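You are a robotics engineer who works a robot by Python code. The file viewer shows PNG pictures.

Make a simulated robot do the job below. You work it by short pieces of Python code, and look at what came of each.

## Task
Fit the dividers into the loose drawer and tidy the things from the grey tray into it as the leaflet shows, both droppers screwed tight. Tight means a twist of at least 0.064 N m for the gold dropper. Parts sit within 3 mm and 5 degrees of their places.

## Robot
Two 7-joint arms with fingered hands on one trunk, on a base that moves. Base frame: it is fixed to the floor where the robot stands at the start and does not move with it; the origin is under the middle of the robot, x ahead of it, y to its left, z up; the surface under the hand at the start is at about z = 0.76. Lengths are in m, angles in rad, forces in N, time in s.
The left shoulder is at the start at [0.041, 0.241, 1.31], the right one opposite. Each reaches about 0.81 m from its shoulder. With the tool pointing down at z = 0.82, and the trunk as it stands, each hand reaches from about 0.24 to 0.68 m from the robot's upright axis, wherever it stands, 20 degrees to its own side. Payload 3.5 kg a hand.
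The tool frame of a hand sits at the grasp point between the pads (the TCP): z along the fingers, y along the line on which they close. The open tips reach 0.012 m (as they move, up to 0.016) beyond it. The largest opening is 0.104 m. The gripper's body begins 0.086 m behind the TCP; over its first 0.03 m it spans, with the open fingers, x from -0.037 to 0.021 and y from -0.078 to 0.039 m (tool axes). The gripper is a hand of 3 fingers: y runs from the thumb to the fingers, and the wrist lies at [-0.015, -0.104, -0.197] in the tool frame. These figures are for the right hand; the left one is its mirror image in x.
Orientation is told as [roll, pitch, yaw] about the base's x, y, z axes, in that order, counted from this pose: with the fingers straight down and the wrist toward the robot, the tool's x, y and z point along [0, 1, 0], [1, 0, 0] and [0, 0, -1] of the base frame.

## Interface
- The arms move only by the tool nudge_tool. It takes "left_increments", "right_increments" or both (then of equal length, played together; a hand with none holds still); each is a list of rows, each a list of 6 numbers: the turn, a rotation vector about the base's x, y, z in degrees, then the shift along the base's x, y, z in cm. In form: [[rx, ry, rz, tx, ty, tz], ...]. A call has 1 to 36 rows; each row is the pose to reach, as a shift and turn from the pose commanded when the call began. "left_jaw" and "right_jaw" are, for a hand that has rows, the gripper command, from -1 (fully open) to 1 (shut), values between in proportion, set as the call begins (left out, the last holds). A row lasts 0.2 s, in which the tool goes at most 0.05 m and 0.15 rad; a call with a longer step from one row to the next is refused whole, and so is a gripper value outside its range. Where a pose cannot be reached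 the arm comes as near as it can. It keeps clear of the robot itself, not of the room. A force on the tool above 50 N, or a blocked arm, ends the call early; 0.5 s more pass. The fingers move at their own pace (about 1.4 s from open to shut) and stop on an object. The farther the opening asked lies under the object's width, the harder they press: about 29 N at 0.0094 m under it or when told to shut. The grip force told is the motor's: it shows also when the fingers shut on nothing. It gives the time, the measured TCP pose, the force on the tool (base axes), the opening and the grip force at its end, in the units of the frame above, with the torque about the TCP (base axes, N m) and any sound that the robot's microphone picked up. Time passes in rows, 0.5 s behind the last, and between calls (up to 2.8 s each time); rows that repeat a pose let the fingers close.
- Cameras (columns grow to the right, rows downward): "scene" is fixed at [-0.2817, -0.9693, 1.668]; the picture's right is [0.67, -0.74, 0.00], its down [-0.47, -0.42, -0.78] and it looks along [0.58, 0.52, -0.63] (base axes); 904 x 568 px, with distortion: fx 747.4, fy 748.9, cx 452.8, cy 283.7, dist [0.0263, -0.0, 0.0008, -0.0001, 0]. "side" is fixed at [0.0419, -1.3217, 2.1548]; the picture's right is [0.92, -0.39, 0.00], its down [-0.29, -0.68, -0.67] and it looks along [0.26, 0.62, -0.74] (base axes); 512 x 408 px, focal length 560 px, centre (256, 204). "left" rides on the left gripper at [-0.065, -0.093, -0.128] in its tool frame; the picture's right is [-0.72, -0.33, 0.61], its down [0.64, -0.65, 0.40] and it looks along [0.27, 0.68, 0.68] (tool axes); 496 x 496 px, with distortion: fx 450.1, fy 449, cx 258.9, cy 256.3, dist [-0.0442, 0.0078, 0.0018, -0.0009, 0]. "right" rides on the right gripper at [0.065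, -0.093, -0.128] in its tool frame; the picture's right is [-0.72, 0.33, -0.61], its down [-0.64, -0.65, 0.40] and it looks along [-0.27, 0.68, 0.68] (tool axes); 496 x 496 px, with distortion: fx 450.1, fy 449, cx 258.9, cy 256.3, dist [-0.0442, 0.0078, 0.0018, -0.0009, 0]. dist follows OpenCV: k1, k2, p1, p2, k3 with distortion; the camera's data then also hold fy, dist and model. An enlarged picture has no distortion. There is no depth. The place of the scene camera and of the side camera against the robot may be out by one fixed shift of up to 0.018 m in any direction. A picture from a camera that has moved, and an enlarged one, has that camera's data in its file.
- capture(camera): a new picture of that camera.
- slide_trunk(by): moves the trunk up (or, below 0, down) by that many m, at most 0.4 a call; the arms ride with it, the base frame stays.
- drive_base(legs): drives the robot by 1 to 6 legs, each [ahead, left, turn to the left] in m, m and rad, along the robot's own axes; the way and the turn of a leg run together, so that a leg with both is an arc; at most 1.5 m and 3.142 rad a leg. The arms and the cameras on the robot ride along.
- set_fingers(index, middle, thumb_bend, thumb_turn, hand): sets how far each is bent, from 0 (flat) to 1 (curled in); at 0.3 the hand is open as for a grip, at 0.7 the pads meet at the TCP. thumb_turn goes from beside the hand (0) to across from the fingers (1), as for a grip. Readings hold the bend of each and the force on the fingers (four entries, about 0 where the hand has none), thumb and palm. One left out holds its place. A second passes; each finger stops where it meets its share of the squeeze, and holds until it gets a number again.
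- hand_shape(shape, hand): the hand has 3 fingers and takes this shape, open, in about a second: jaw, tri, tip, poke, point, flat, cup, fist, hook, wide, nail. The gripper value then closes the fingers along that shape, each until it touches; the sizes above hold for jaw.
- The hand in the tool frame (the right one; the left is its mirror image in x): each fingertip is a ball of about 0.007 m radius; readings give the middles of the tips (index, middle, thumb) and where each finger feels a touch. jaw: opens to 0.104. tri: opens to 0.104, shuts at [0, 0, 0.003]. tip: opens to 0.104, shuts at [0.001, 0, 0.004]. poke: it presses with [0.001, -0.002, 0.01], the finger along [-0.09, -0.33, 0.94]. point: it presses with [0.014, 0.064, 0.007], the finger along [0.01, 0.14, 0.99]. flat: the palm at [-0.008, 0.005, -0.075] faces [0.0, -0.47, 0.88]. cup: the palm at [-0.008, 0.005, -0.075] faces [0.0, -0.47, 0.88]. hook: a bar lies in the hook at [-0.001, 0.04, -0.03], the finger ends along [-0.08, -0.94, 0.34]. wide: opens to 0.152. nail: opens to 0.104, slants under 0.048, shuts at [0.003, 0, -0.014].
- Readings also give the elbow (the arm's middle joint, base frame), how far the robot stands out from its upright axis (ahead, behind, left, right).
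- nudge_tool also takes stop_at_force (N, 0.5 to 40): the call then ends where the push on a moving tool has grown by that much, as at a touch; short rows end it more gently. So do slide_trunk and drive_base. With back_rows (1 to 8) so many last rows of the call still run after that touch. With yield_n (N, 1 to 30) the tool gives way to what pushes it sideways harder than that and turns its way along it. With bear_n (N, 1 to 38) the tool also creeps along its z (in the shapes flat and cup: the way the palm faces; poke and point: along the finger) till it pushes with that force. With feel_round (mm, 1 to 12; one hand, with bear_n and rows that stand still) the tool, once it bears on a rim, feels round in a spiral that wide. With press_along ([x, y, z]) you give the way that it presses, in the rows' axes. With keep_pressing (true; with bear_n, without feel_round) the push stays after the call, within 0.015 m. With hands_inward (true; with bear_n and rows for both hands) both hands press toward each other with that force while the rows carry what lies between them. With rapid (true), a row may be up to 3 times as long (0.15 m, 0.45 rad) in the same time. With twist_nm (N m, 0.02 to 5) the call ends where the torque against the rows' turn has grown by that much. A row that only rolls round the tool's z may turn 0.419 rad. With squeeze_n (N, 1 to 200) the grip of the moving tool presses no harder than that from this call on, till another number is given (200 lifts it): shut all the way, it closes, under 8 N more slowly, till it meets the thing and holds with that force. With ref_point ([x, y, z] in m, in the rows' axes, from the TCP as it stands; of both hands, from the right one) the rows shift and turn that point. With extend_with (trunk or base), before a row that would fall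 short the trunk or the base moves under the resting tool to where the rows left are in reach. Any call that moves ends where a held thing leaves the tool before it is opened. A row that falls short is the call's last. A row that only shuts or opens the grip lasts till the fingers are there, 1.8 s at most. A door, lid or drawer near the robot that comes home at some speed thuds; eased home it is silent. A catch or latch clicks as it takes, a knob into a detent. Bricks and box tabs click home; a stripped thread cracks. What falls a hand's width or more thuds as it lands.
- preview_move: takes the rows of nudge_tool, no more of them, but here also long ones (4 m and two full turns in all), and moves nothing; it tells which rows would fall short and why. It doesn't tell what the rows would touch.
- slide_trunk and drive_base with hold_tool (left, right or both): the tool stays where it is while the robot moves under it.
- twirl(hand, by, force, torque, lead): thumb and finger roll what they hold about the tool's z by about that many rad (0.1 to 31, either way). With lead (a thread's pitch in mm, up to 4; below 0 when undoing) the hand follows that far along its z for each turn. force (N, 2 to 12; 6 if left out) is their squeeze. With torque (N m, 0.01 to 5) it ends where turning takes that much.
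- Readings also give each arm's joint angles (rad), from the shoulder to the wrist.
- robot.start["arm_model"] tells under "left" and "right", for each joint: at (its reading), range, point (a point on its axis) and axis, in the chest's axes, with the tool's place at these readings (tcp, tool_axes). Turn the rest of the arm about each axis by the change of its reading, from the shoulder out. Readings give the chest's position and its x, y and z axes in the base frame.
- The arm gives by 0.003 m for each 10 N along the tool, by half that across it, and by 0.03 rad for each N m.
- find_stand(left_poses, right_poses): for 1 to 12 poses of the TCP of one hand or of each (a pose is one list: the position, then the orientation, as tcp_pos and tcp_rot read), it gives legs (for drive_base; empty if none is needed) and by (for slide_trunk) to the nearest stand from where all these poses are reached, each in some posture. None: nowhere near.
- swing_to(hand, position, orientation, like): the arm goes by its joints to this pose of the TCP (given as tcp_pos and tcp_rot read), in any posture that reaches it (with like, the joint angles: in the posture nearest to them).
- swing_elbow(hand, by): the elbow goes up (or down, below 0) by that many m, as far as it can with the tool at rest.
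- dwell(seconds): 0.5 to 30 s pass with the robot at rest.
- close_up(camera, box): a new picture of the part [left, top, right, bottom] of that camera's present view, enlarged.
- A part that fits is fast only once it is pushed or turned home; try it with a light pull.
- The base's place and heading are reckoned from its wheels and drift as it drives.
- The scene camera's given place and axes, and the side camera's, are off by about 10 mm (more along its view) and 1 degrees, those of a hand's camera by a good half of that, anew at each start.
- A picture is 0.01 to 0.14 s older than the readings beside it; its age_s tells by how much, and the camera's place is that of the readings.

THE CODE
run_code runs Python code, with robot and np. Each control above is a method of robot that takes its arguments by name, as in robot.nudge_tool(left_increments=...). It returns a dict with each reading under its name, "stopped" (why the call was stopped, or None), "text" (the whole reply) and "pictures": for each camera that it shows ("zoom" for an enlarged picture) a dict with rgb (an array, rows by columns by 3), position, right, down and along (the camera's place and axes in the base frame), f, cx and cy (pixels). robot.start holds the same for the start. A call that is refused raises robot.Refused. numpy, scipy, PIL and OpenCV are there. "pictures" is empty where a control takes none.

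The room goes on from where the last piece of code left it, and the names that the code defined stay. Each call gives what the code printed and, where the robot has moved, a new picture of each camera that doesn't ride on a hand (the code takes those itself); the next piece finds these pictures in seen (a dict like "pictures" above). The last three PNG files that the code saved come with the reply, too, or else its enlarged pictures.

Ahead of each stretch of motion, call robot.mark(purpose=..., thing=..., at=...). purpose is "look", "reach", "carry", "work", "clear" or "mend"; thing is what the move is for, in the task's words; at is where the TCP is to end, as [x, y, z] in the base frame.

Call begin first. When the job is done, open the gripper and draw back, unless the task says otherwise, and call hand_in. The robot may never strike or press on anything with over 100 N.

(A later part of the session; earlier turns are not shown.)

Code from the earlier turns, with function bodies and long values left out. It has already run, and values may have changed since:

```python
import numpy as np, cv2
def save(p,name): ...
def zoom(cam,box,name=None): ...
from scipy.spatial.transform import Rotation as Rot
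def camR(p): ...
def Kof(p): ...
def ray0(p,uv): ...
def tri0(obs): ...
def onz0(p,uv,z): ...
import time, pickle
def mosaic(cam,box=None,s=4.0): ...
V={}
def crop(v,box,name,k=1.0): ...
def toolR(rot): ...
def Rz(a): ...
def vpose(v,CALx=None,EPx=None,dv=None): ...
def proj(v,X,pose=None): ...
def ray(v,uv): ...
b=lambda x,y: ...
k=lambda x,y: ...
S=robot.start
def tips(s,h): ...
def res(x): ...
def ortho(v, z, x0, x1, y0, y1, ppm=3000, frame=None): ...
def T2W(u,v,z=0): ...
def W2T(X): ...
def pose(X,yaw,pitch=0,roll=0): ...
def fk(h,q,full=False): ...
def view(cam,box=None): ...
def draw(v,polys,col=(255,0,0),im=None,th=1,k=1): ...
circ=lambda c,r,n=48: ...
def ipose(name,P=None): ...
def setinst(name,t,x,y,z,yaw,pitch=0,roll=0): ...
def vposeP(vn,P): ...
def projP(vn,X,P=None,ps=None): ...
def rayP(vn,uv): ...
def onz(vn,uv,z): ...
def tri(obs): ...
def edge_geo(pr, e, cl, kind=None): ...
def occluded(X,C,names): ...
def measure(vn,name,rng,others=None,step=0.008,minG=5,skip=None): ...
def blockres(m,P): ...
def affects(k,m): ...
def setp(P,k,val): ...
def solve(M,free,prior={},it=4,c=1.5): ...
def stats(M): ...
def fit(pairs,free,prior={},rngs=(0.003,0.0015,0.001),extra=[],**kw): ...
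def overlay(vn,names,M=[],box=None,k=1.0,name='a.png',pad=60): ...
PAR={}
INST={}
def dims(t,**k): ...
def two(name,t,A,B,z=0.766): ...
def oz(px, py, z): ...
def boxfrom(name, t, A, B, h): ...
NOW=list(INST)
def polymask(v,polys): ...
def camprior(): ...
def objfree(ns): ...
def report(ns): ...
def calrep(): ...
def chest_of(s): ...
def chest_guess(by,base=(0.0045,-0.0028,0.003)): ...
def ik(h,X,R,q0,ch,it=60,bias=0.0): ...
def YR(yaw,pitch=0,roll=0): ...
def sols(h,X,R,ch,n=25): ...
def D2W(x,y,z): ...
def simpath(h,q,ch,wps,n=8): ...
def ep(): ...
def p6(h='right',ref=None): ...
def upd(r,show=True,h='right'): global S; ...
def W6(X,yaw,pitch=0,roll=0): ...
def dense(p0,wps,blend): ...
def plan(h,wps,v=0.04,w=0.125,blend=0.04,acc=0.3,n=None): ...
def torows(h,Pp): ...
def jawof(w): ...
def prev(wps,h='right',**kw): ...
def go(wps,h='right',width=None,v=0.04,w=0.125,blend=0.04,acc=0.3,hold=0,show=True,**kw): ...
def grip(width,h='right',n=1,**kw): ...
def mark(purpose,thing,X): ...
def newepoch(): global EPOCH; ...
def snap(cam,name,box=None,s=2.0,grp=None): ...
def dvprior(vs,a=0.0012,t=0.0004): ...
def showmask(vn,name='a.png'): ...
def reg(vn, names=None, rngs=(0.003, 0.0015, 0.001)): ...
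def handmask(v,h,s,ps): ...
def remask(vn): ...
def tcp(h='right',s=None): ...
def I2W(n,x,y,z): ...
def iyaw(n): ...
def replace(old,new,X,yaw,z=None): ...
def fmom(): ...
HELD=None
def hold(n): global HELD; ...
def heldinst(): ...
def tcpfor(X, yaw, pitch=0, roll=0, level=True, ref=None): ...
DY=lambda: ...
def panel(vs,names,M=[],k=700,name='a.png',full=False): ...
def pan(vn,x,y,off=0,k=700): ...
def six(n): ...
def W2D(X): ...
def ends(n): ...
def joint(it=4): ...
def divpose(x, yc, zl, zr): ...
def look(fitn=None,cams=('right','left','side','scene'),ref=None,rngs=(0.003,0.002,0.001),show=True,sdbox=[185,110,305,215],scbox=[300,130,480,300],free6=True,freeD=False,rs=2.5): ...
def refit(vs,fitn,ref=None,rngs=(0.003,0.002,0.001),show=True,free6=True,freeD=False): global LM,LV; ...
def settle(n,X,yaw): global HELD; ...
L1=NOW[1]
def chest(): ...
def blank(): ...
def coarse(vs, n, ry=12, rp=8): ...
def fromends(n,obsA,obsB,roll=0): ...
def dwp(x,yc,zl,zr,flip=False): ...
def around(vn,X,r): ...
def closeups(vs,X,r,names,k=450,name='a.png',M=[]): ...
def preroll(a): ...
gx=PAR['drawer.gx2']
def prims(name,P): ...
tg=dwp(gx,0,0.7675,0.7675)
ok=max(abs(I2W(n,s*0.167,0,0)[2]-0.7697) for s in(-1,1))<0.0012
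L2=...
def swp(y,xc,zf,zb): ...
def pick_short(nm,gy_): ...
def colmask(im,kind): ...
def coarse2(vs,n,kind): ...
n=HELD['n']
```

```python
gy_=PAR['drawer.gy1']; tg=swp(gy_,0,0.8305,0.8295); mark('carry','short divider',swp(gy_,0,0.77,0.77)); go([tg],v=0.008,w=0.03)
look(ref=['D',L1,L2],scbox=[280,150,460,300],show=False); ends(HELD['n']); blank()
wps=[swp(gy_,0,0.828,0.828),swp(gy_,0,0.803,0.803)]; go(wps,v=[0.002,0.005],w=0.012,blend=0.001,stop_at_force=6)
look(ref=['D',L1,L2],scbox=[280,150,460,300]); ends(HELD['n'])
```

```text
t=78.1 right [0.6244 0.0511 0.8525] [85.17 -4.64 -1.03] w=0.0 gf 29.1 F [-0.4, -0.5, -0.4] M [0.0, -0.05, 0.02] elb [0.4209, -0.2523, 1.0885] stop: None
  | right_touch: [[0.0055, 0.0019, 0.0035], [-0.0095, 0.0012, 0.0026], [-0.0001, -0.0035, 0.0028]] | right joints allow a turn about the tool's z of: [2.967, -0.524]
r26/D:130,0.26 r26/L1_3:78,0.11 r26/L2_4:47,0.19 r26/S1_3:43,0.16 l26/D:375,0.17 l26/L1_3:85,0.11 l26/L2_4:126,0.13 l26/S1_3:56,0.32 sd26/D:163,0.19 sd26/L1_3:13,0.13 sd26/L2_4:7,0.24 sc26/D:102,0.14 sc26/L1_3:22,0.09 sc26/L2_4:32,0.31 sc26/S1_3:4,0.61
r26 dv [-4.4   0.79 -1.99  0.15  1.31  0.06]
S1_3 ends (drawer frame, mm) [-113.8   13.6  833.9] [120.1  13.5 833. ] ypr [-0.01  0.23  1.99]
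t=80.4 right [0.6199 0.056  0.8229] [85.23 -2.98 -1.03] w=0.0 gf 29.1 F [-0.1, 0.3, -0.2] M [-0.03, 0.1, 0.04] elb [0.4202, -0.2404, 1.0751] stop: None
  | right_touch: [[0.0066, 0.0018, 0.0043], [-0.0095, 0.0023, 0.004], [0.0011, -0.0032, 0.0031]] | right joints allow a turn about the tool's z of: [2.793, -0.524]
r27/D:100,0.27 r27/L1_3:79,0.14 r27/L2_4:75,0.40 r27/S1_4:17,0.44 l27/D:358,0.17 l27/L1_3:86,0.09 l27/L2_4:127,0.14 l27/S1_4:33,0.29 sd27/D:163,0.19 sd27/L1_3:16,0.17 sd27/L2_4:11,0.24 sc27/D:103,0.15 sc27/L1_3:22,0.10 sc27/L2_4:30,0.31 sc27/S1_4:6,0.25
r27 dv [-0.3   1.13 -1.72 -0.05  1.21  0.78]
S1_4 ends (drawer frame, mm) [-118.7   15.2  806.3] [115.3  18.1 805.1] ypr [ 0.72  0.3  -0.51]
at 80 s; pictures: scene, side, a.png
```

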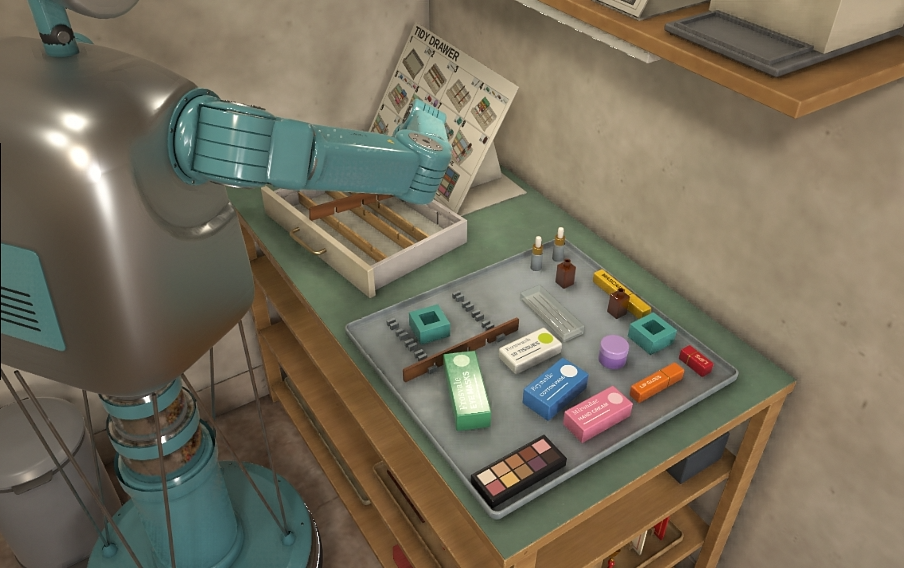

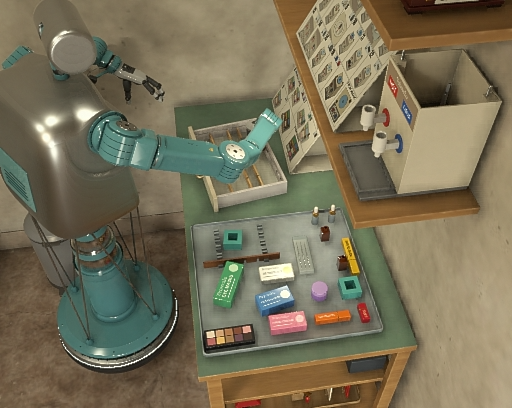

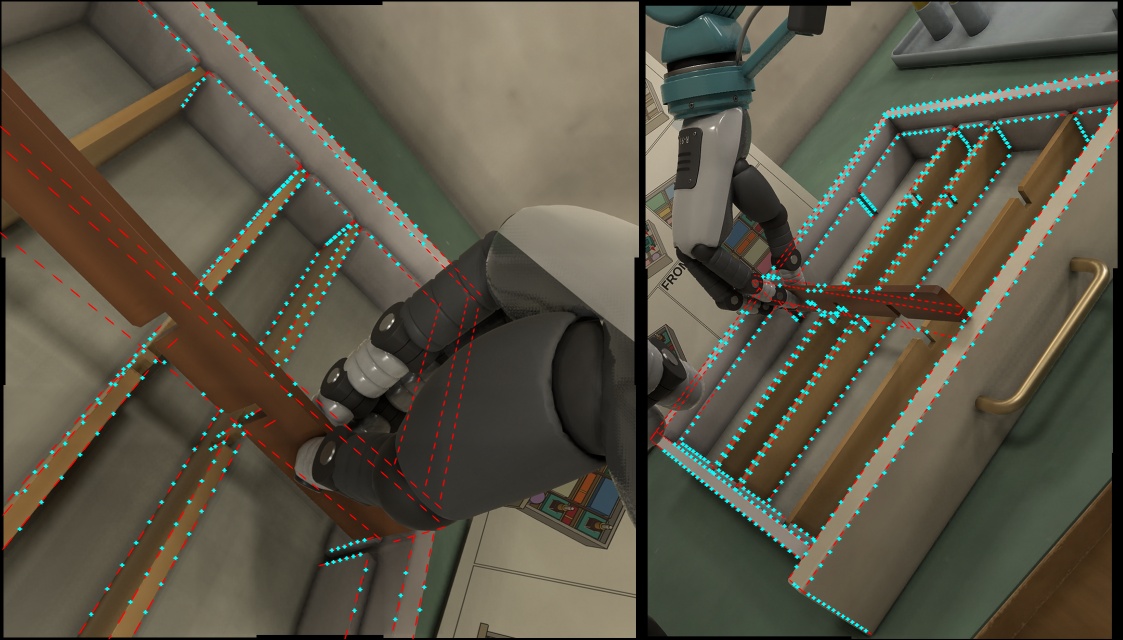

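```python
n=HELD['n']
def recover(vs,n,kind='short',ref=None):
    coarse2([v for v in vs if v[:2]!='sd'],n,kind); refit(vs,[n],ref=ref or ['D'],show=False); coarse2([v for v in vs if v[:2]!='sd'],n,kind); refit(vs,[n],ref=ref or ['D']); ends(n)
setinst(n,'short',*D2W(-0.002,0.0165,0.813),np.radians(DY()),np.radians(6),0)
recover(LV,n)
vs26=['r26','l26','sd26','sc26']
closeups(['l27','sc27'],D2W(-0.117,0.0155,0.83),0.025,[n,'D'],name='b.png',k=400)
```

```text
coarse (3, np.float64(0.5), np.float64(0.5))
r27/D:99,0.19 r27/S1_4:52,0.17 l27/D:358,0.17 l27/S1_4:56,0.44 sd27/D:163,0.19 sc27/D:103,0.15 sc27/S1_4:13,0.27
r27 dv [ 2.19  0.43  0.22 -0.27  0.98  0.5 ]
coarse (3, np.float64(-0.5), np.float64(-0.5))
r27/D:97,0.20 r27/S1_4:52,0.14 l27/D:358,0.16 l27/S1_4:86,0.10 sd27/D:163,0.19 sc27/D:103,0.15 sc27/S1_4:19,0.11
r27 dv [ 0.46  2.02 -0.98 -0.37  1.02  0.68]
S1_4 ends (drawer frame, mm) [-121.1   16.4  828.3] [110.2  18.2 793.2] ypr [ 0.45  8.64 -2.13]
at 80 s; pictures: a.png, b.png
```

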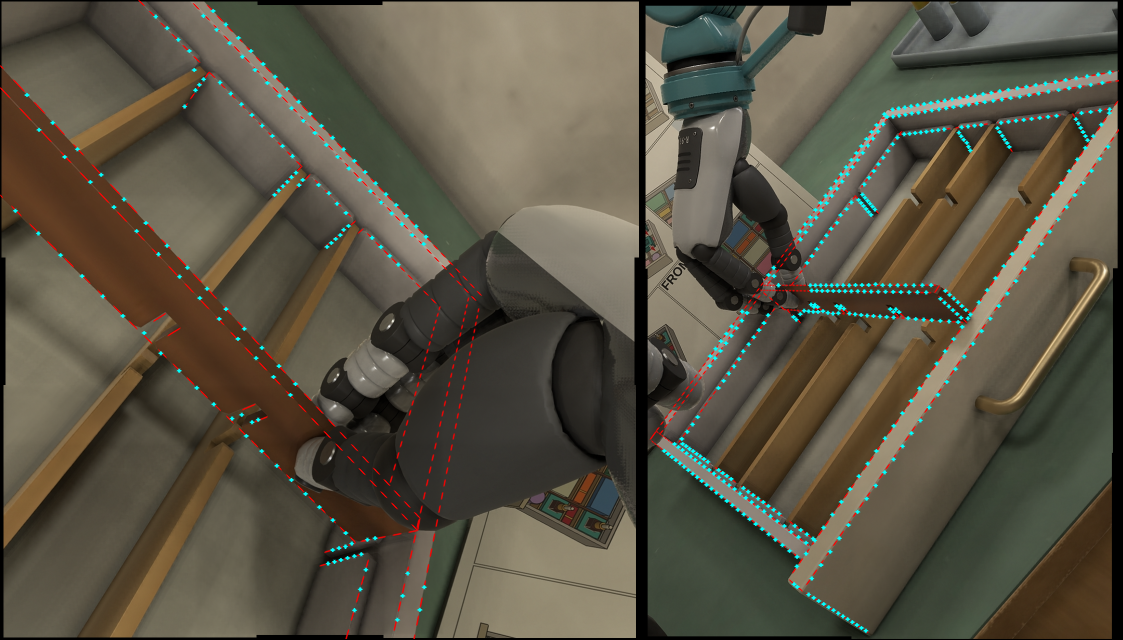

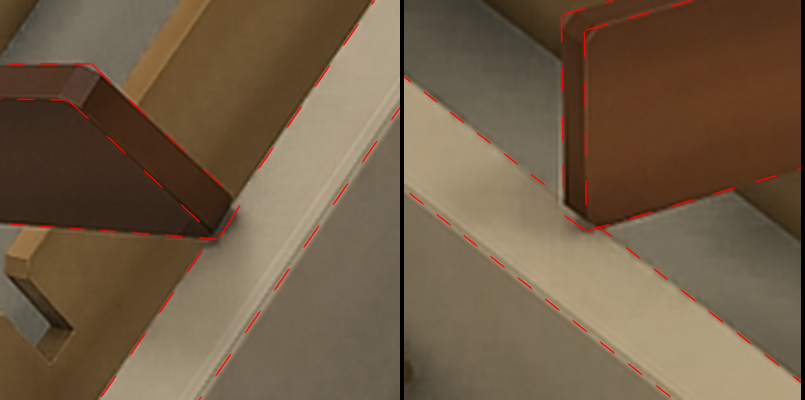

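```python
tg=swp(gy_,0,0.832,0.824); print(tg,p6()); mark('mend','short divider',tg); p=p6()
go([p+[0,0,0.004,0,0,0],tg],v=0.008,w=0.04,blend=0.002)
look(ref=['D'],scbox=[280,150,460,300],show=False); recover(LV,HELD['n'])
```

```text
[ 0.6226  0.0534  0.8496 84.9876 -5.0132 -7.6409] [ 0.6195  0.057   0.8236 85.1679 -2.996  -0.9135]
t=81.9 right [0.622  0.0511 0.8488] [84.89 -4.76 -8.02] w=0.0 gf 28.7 F [-1.0, -0.1, 0.0] M [-0.03, 0.03, 0.04] elb [0.4175, -0.2727, 1.087] stop: None
  | right_touch: [[0.0058, 0.0013, 0.0034], [-0.0088, 0.0013, 0.0029], [0.0011, -0.0024, 0.0035]] | right joints allow a turn about the tool's z of: [3.142, -0.873]
r28/D:113,0.21 r28/S1_5:24,0.22 l28/D:375,0.16 l28/S1_5:32,0.43 sd28/D:168,0.21 sc28/D:97,0.15 sc28/S1_5:8,0.48
r28 dv [-0.03 -0.57 -3.55 -0.5   1.59 -0.41]
coarse (6, np.float64(-7.0), np.float64(-1.0))
r28/D:113,0.20 r28/S1_5:47,0.05 l28/D:376,0.16 l28/S1_5:79,0.10 sd28/D:168,0.21 sc28/D:97,0.15 sc28/S1_5:17,0.08
r28 dv [ 1.62  0.24 -1.57 -0.08  1.61 -0.75]
coarse (3, np.float64(-8.5), np.float64(-7.0))
r28/D:113,0.23 r28/S1_5:51,0.29 l28/D:376,0.17 l28/S1_5:31,0.42 sd28/D:168,0.21 sc28/D:97,0.15 sc28/S1_5:3,0.27
r28 dv [ 1.49 -0.69 -2.38 -0.32  1.52 -0.65]
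S1_5 ends (drawer frame, mm) [-106.8   39.5  781.5] [118.7   8.2 835.3] ypr [ -7.9  -13.3   -3.92]
at 82 s; pictures: scene, side, a.png
```

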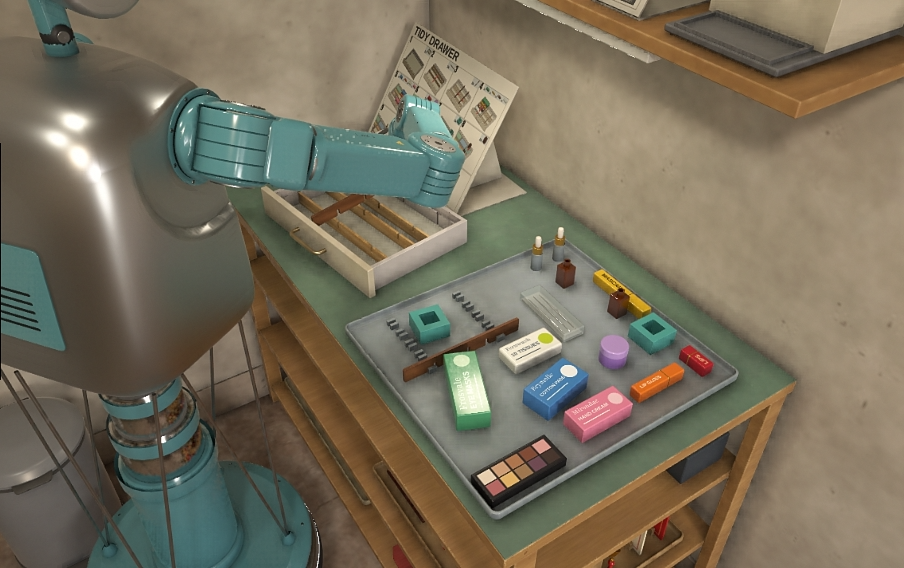

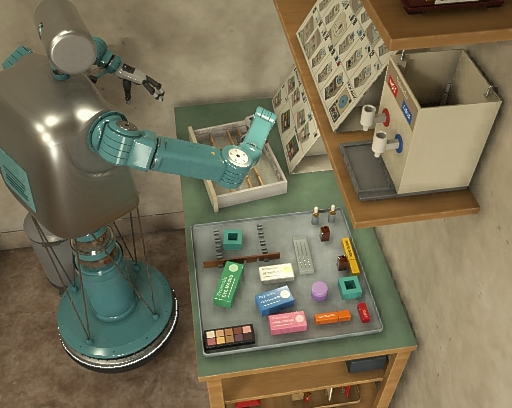

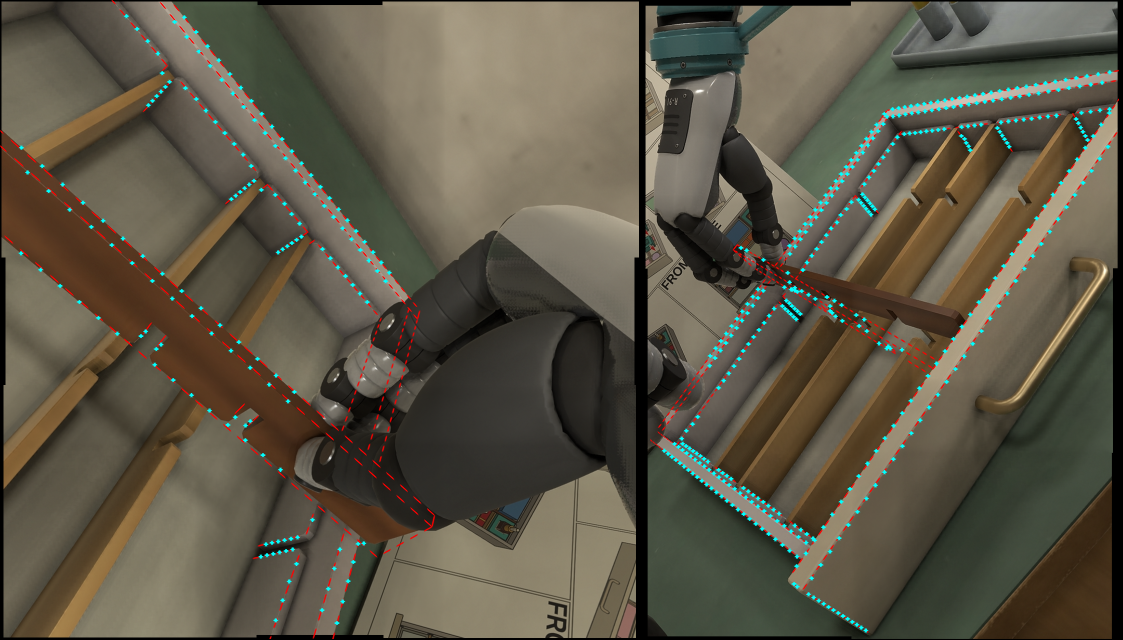

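```python
def quality(vs,n):
    M=[measure(v,n,0.001) for v in vs]; q=0
    for m in M:
        if m: r=np.abs(blockres(m,PAR)*m['sig']/m['ppm'])*1000; q+=np.exp(-(r/0.25)**2).sum()
    return q
def multistart(vs,n,ry=6,rp=7.5,st=1.5,ref=None,show=True,roll=None):
    R,t=ipose(n); c=tcp()[0]+tcp()[1]@[0,0,0.003]; ty=INST[n]; res=[]
    def put(a):
        Q=R@Rot.from_euler('xyz',np.radians(a)).as_matrix()@R.T; r,p,y=Rot.from_matrix(Q@R).as_euler('xyz'); setinst(n,ty,*(c+Q@(t-c)),y,p,r)
    def pri(): return {n+':'+a:(PAR[n+':'+a],s) for a,s in(('x',0.002),('y',0.002),('z',0.002),('yaw',0.05),('pitch',0.05),('roll',0.05))}
    for y in np.arange(-ry,ry+.01,st):
        for p in np.arange(-rp,rp+.01,st):
            put((0,p,y)); pr=pri()
            for rg in(0.003,0.0015): solve([measure(v,n,rg,others=[],step=0.016) for v in vs],six(n),pr,it=2)
            res.append((quality(vs,n),[PAR[k] for k in six(n)]))
    res.sort(key=lambda a:-a[0]); print('best scores',[round(a[0]) for a in res[:6]],round(res[len(res)//2][0]))
    for k_,x in zip(six(n),res[0][1]): PAR[k_]=x
    refit(vs,[n],ref=ref or ['D'],rngs=(0.0015,0.001),show=show); ends(n)
n=HELD['n']; setinst(n,'short',*D2W(0.002,0.0155,0.815),np.radians(DY()),np.radians(-5),0); t0=time.time()
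multistart(LV,n,ry=3,rp=3); print(time.time()-t0)
```

```text
best scores [98, 93, 66, 61, 54, 48] 31
r28/D:113,0.21 r28/S1_5:47,0.05 l28/D:376,0.16 l28/S1_5:79,0.09 sd28/D:168,0.21 sc28/D:97,0.15 sc28/S1_5:17,0.08
r28 dv [ 1.59  0.11 -1.55 -0.09  1.62 -0.75]
S1_5 ends (drawer frame, mm) [-113.2   18.2  806.3] [119.5  14.5 830.3] ypr [-0.9  -5.89 -0.23]
7.847100734710693
at 82 s; pictures: a.png
```

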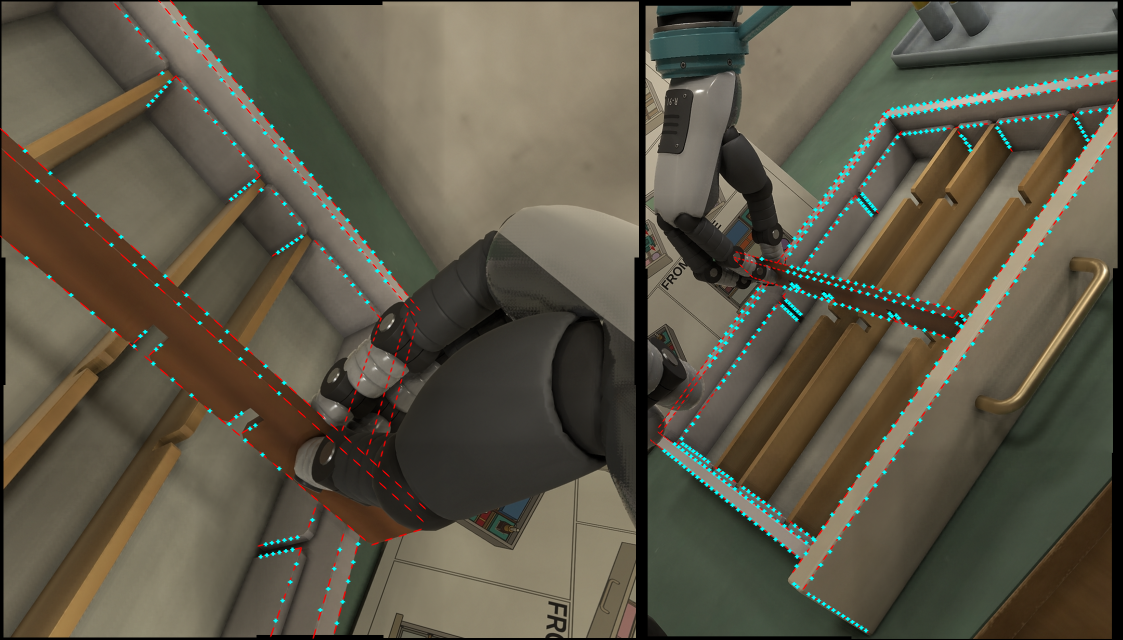

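```python
tg=swp(gy_,0.0012,0.807,0.820); mark('carry','short divider',swp(gy_,0,0.77,0.77)); go([tg],v=0.005,w=0.02)
look(ref=['D'],scbox=[280,150,460,300],show=False); multistart(LV,HELD['n'],ry=2,rp=2,st=1,show=False); blank()
```

```text
t=82.9 right [0.6221 0.0515 0.8405] [85.69 -5.56 -5.27] w=0.0 gf 29.1 F [0.4, 0.1, -0.1] M [-0.04, 0.01, -0.01] elb [0.4189, -0.2643, 1.0808] stop: None
  | right_touch: [[0.0056, 0.0021, 0.0038], [-0.0088, 0.0019, 0.0022], [0.0012, -0.0033, 0.0036]] | right joints allow a turn about the tool's z of: [2.967, -0.698]
r29/D:112,0.27 r29/S1_6:47,0.03 l29/D:372,0.16 l29/S1_6:78,0.09 sd29/D:173,0.23 sc29/D:95,0.14 sc29/S1_6:15,0.09
r29 dv [ 1.11  0.92 -2.72  0.17  0.06 -0.91]
best scores [113, 113, 112, 110, 96, 79] 52
r29/D:112,0.27 r29/S1_6:47,0.03 l29/D:372,0.16 l29/S1_6:78,0.08 sd29/D:173,0.23 sc29/D:95,0.14 sc29/S1_6:15,0.08
r29 dv [ 1.23  0.91 -2.81  0.17  0.06 -0.94]
S1_6 ends (drawer frame, mm) [-115.4   15.3  806.9] [118.1  15.3 819.9] ypr [ 0.02 -3.18  0.42]
at 83 s; pictures: scene, side, a.png
```

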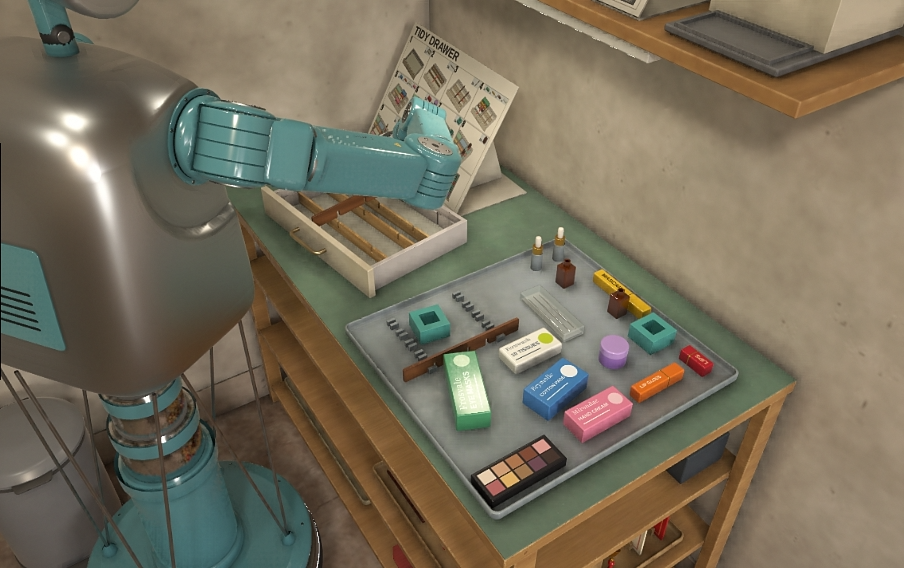

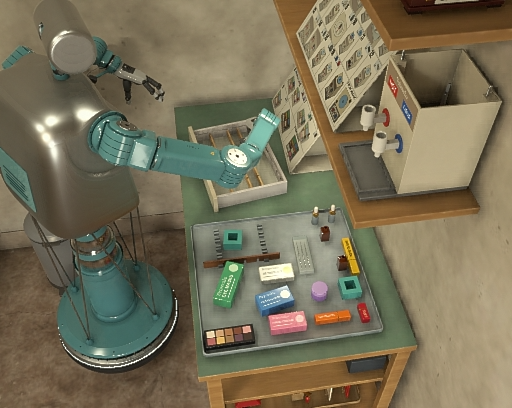

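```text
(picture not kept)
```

```python
wps=[swp(gy_,0.0002,0.805,0.813),swp(gy_,0,0.801,0.802),swp(gy_,0,0.7675,0.768)]
go(wps,v=[0.003,0.004,0.005],w=0.015,blend=0.002,stop_at_force=8)
look(ref=['D'],scbox=[280,150,460,300],show=False); multistart(LV,HELD['n'],ry=0,rp=8,st=1)
```

```text
t=85.5 right [0.624  0.0523 0.81  ] [85.34 -5.1  -2.35] w=0.0 gf 28.9 F [0.5, 0.3, 0.8] M [-0.02, 0.01, -0.02] elb [0.4098, -0.2393, 1.0672] stop: stopped in row 10 (right hand): the force on the tool changed by as much as was asked; the commanded pose now lies on the row's line, as far along as the tool got
  | right_touch: [[0.0067, 0.0021, 0.0045], [-0.0088, 0.0005, 0.0026], [0.0009, -0.0028, 0.0026]] | right joints allow a turn about the tool's z of: [0.349, -0.524] | stopped in row 10 (right hand): the force on the tool changed by as much as was asked; the commanded pose now lies on the row's line, as far along as the tool got
r30/D:89,0.12 r30/S1_7:30,0.30 l30/D:348,0.16 l30/S1_7:23,0.31 sd30/D:181,0.22 sc30/D:96,0.15 sc30/S1_7:7,0.20
r30 dv [2.16 0.26 0.54 0.57 0.24 0.03]
best scores [53, 44, 42, 40, 30, 29] 18
r30/D:89,0.11 r30/S1_7:22,0.08 l30/D:350,0.17 l30/S1_7:67,0.20 sd30/D:181,0.22 sc30/D:96,0.15 sc30/S1_7:7,0.40
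r30 dv [ 0.96  0.18 -0.85  0.33  0.12  0.27]
S1_7 ends (drawer frame, mm) [-117.9   14.8  802.5] [115.5  17.7 786.7] ypr [ 0.72  3.87 -0.39]
at 85 s; pictures: scene, side, a.png
```

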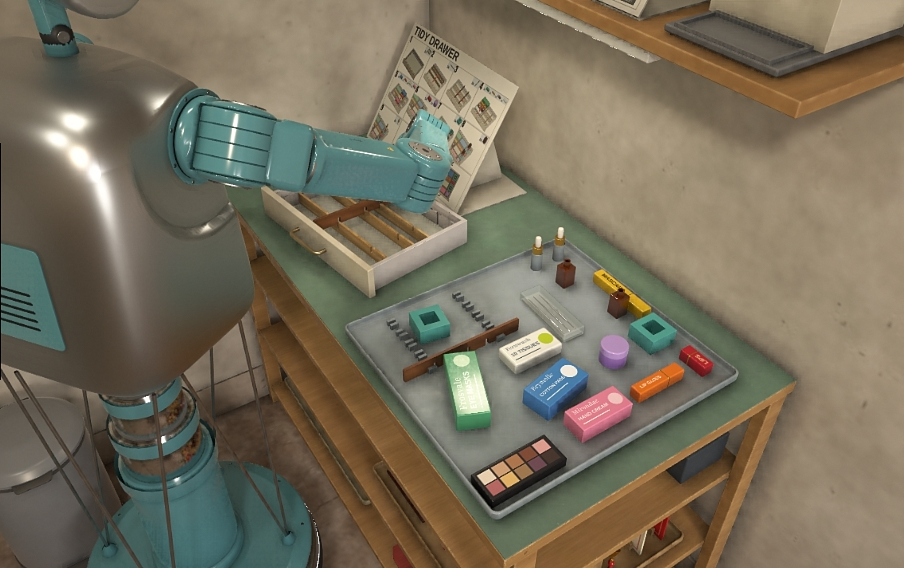

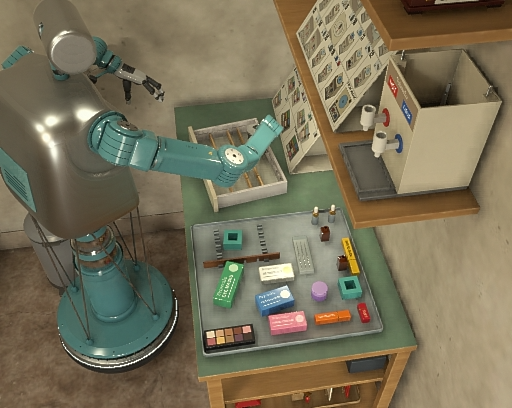

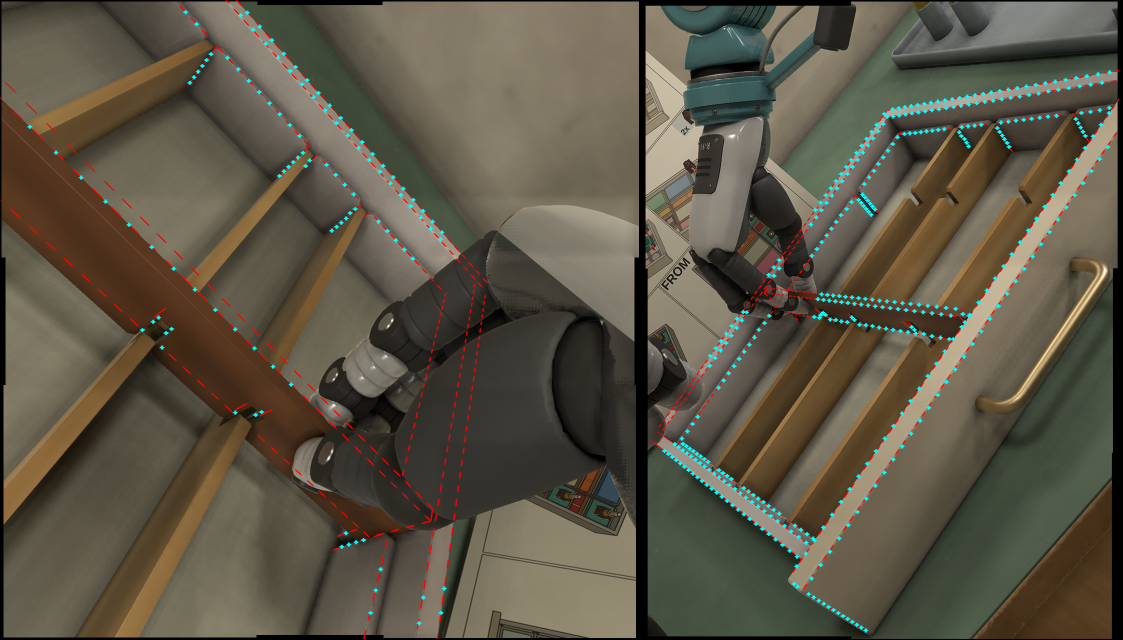

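```python
n=HELD['n']; setinst(n,'short',*D2W(0,0.0155,0.7935),np.radians(DY()),np.radians(3.5),0)
multistart(LV,n,ry=1,rp=2,st=0.5,show=False)
V['z1']=view('scene',[300,195,350,235]); V['z1']['insts']=list(NOW)
uv=projP('l30',D2W(-0.085,0.0155,0.80)); v=V['l30']; u=[(uv[0]-v['cx'])/3+258.9,(uv[1]-v['cy'])/3+256.3]
V['z2']=view('left',[u[0]-42,u[1]-42,u[0]+42,u[1]+42]); V['z2']['insts']=list(NOW); V['z2']['grp']='l30'
panel(['z1','z2'],[n],full=True,k=650)
```

```text
best scores [105, 105, 104, 103, 102, 99] 43
r30/D:89,0.11 r30/S1_7:51,0.07 l30/D:349,0.17 l30/S1_7:68,0.10 sd30/D:181,0.22 sc30/D:96,0.15 sc30/S1_7:16,0.08
r30 dv [ 1.19  0.22 -0.77  0.35  0.15  0.22]
S1_7 ends (drawer frame, mm) [-117.5   12.7  799.6] [115.8  15.6 783.4] ypr [ 0.7   3.97 -0.81]
at 85 s; pictures: a.png
```

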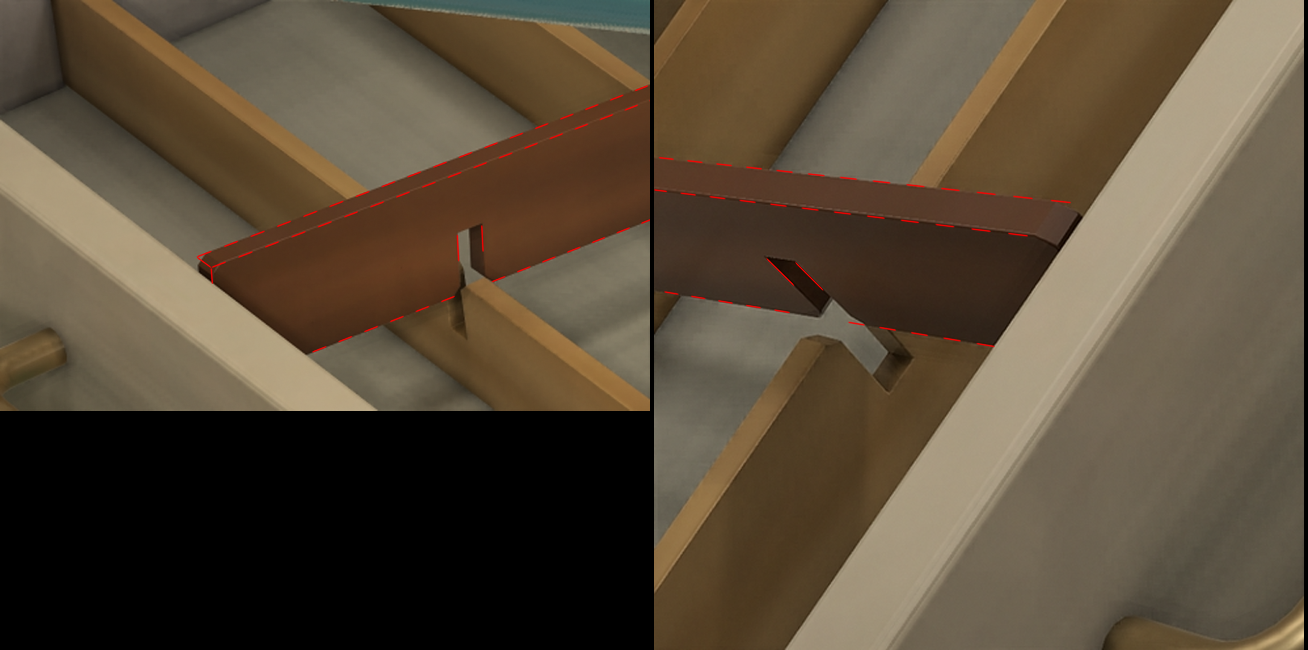

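```python
p=p6(); tg=p+np.r_[Rz(np.radians(DY()))@[0.0003,0.0005,0.003],-1.1,0,0]; mark('mend','short divider',tg); go([tg],v=0.002,w=0.008)
look(ref=['D'],scbox=[280,150,460,300],show=False); n=HELD['n']; setinst(n,'short',*D2W(0,0.0155,0.7915),np.radians(DY()),np.radians(1),0); multistart(LV,n,ry=0.5,rp=3,st=0.5,show=False); blank()
```

```text
t=86.3 right [0.6238 0.0521 0.8105] [84.08 -4.81 -2.12] w=0.0 gf 29.0 F [1.2, 1.8, -5.3] M [0.03, -0.02, 0.0] elb [0.4129, -0.2424, 1.0685] stop: None
  | right_touch: [[0.0073, 0.001, 0.0037], [-0.0093, 0.0016, 0.0027], [0.002, -0.0027, 0.0034]] | right joints allow a turn about the tool's z of: [0.349, -0.524]
r31/D:88,0.11 r31/S1_8:50,0.08 l31/D:347,0.16 l31/S1_8:68,0.09 sd31/D:180,0.23 sc31/D:97,0.13 sc31/S1_8:16,0.08
r31 dv [ 0.67  0.39  0.61 -0.87  1.48 -0.88]
best scores [104, 103, 99, 87, 73, 70] 33
r31/D:88,0.11 r31/S1_8:50,0.08 l31/D:347,0.16 l31/S1_8:68,0.09 sd31/D:180,0.23 sc31/D:97,0.13 sc31/S1_8:16,0.08
r31 dv [ 0.68  0.4   0.62 -0.87  1.48 -0.88]
S1_8 ends (drawer frame, mm) [-117.6   12.7  799.6] [115.8  15.6 783.6] ypr [ 0.71  3.93 -0.59]
at 86 s; pictures: scene, side, a.png
```

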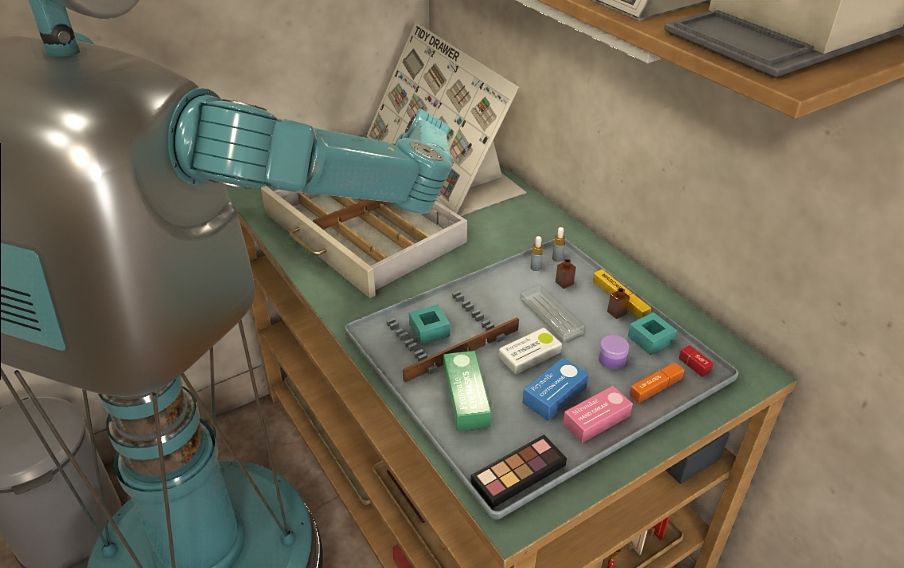

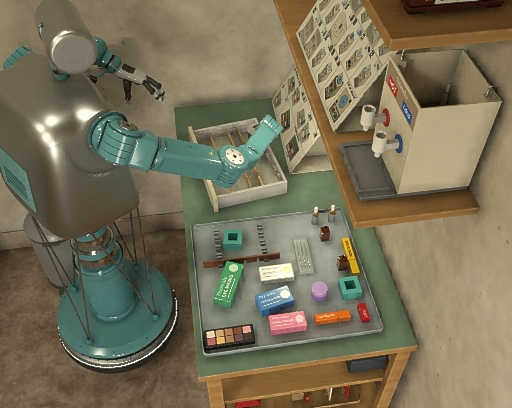

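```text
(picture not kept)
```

```python
def drawer_check(vs,keep=False):
    old={k:PAR[k] for k in six('D')}
    M,sd=fit([(v,'D') for v in vs],six('D'),rngs=(0.002,0.001)); print('drawer change mm/mrad',np.round([(PAR[k]-old[k])*1000 for k in old],2),stats(M))
    if not keep: PAR.update(old)
drawer_check(['sd31','sc31']); drawer_check(['sd28','sc28'])
upd(robot.dwell(seconds=4)); blank()
```

```text
drawer change mm/mrad [-0.18 -0.23  0.29 -0.16 -0.78  0.1 ] sd31/D:179,0.25 sc31/D:97,0.13
drawer change mm/mrad [-0.17 -0.28  0.19 -0.09 -0.69 -0.74] sd28/D:166,0.23 sc28/D:98,0.13
t=90.3 right [0.6224 0.0534 0.8133] [84.14 -4.98 -2.18] w=0.0 gf 29.0 F [-0.7, -0.4, 0.4] M [0.0, 0.02, 0.03] elb [0.4151, -0.2442, 1.0664] stop: None
  | left_mean force: [-0.01, 0.02, -0.04] | right_mean force: [-0.14, 0.11, -0.31] | right_touch: [[0.0068, 0.0012, 0.0047], [-0.0095, 0.0005, 0.0023], [0.0018, -0.0039, 0.0029]]
at 90 s; pictures: scene, side, a.png
```

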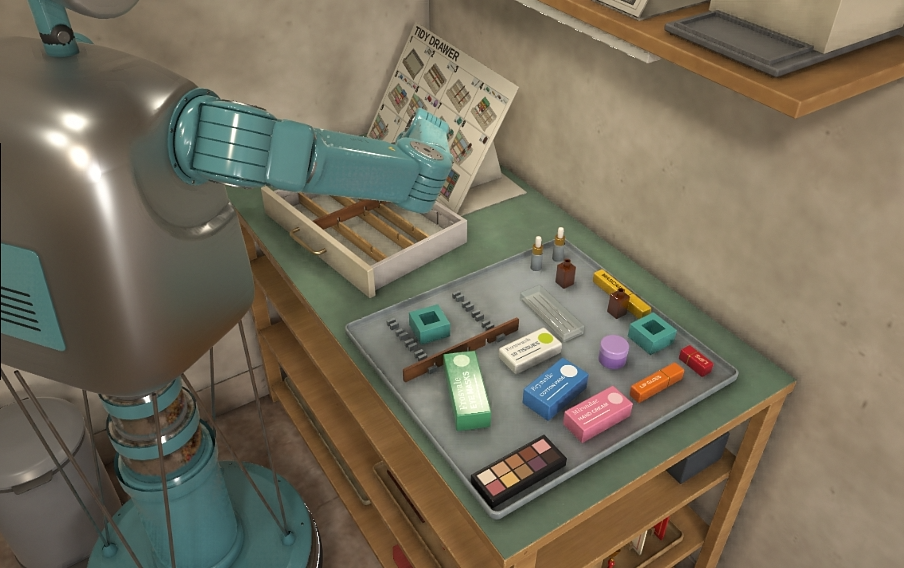

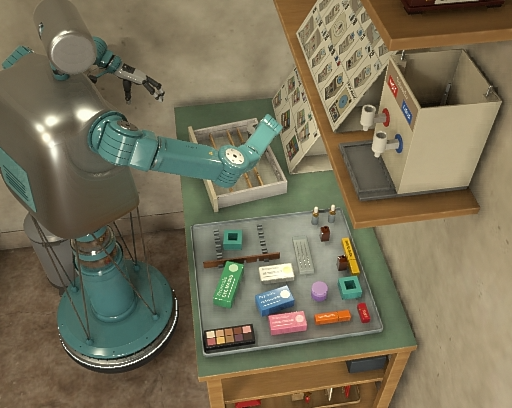

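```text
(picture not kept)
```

```python
look(ref=['D'],scbox=[280,150,460,300],show=False); n=HELD['n']; setinst(n,'short',*D2W(0,0.0155,0.7915),np.radians(DY()),np.radians(1),0); multistart(LV,n,ry=0.5,rp=4,st=0.5,show=False); blank()
```

```text
r32/D:93,0.11 r32/S1_9:52,0.07 l32/D:348,0.15 l32/S1_9:42,0.31 sd32/D:178,0.24 sc32/D:96,0.14 sc32/S1_9:14,0.09
r32 dv [ 2.26  0.51  0.3  -0.43  1.46 -0.15]
best scores [102, 102, 102, 102, 102, 102] 34
r32/D:93,0.11 r32/S1_9:52,0.03 l32/D:349,0.17 l32/S1_9:69,0.11 sd32/D:178,0.24 sc32/D:96,0.14 sc32/S1_9:16,0.07
r32 dv [ 0.73  1.03 -0.8  -0.55  1.5   0.06]
S1_9 ends (drawer frame, mm) [-117.2   15.8  796.2] [116.6  15.5 788.2] ypr [-0.08  1.96 -0.43]
at 90 s; pictures: a.png
```

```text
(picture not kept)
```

```python
tg=swp(gy_,0.0003,0.778,0.786); print(tg,p6()); mark('carry','short divider',swp(gy_,0,0.77,0.77)); go([tg],v=0.003,w=0.02,stop_at_force=4)
look(ref=['D'],scbox=[280,150,460,300],show=False); n=HELD['n']; setinst(n,'short',*D2W(0,0.0155,0.785),np.radians(DY()),0,0); multistart(LV,n,ry=0,rp=5,st=0.5,show=False); blank()
```

```text
[ 0.6208  0.0548  0.8081 84.5261 -5.4243 -6.0525] [ 0.6219  0.0549  0.8134 84.09   -5.0206 -2.114 ]
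t=91.6 right [0.6219 0.0523 0.8072] [84.43 -5.56 -6.25] w=0.0 gf 29.2 F [0.0, 1.1, 0.0] M [-0.01, -0.01, 0.01] elb [0.406, -0.2567, 1.0621] stop: None
  | right_touch: [[0.0067, 0.001, 0.0034], [-0.0092, 0.0015, 0.0029], [0.0013, -0.0037, 0.0022]] | right joints allow a turn about the tool's z of: [0.175, -0.524]
r33/D:83,0.11 r33/S1_10:42,0.03 l33/D:349,0.16 l33/S1_10:52,0.11 sd33/D:179,0.25 sc33/D:84,0.16 sc33/S1_10:12,0.08
r33 dv [ 1.41  0.9   1.48  0.28  1.57 -0.27]
best scores [87, 87, 87, 86, 81, 74] 24
r33/D:83,0.11 r33/S1_10:42,0.04 l33/D:350,0.16 l33/S1_10:53,0.11 sd33/D:179,0.25 sc33/D:84,0.16 sc33/S1_10:12,0.08
r33 dv [ 1.4   0.93  1.51  0.28  1.56 -0.27]
S1_10 ends (drawer frame, mm) [-115.6   16.1  777.9] [118.3  15.7 785.2] ypr [-0.09 -1.79  0.29]
at 92 s; pictures: scene, side, a.png
```

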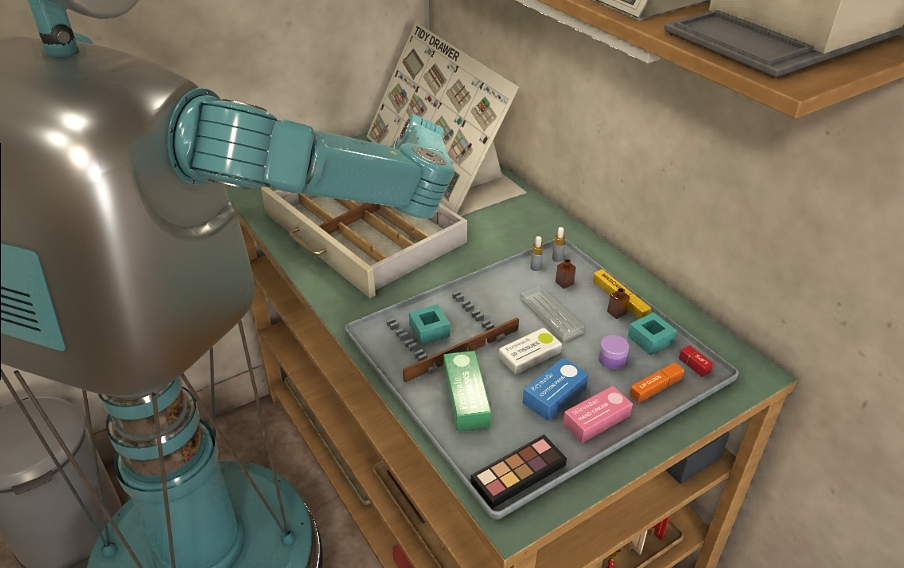

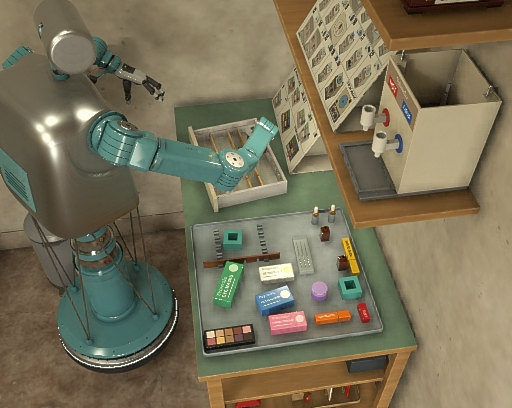

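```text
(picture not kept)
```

```python
tg=swp(gy_,0.0003,0.763,0.7685); go([tg],v=0.004,w=0.02,stop_at_force=8)
n=heldinst(); setinst(n,'short',*D2W(0,0.0155,0.77),np.radians(DY()),0,0)
look(fitn=[n],ref=['D'],scbox=[280,150,460,300]); ends(n)
```

```text
t=92.9 right [0.6201 0.0515 0.7929] [84.49 -5.21 -5.84] w=0.0 gf 28.9 F [1.7, 1.5, 2.5] M [-0.01, -0.01, -0.03] elb [0.407, -0.249, 1.0576] stop: None
  | right_touch: [[0.007, 0.0008, 0.0034], [-0.009, 0.0012, 0.0029], [0.001, -0.0031, 0.0026]] | right joints allow a turn about the tool's z of: [0.175, -0.524]
r34/D:69,0.07 r34/S1_11:41,0.06 l34/D:332,0.16 l34/S1_11:40,0.11 sd34/D:187,0.24 sc34/D:85,0.16 sc34/S1_11:12,0.09
r34 dv [-2.64  1.43 -0.51 -0.58  0.62 -1.66]
S1_11 ends (drawer frame, mm) [-117.5   15.9  771. ] [116.5  15.4 769.1] ypr [-0.14  0.46 -0.23]
at 93 s; pictures: scene, side, a.png
```

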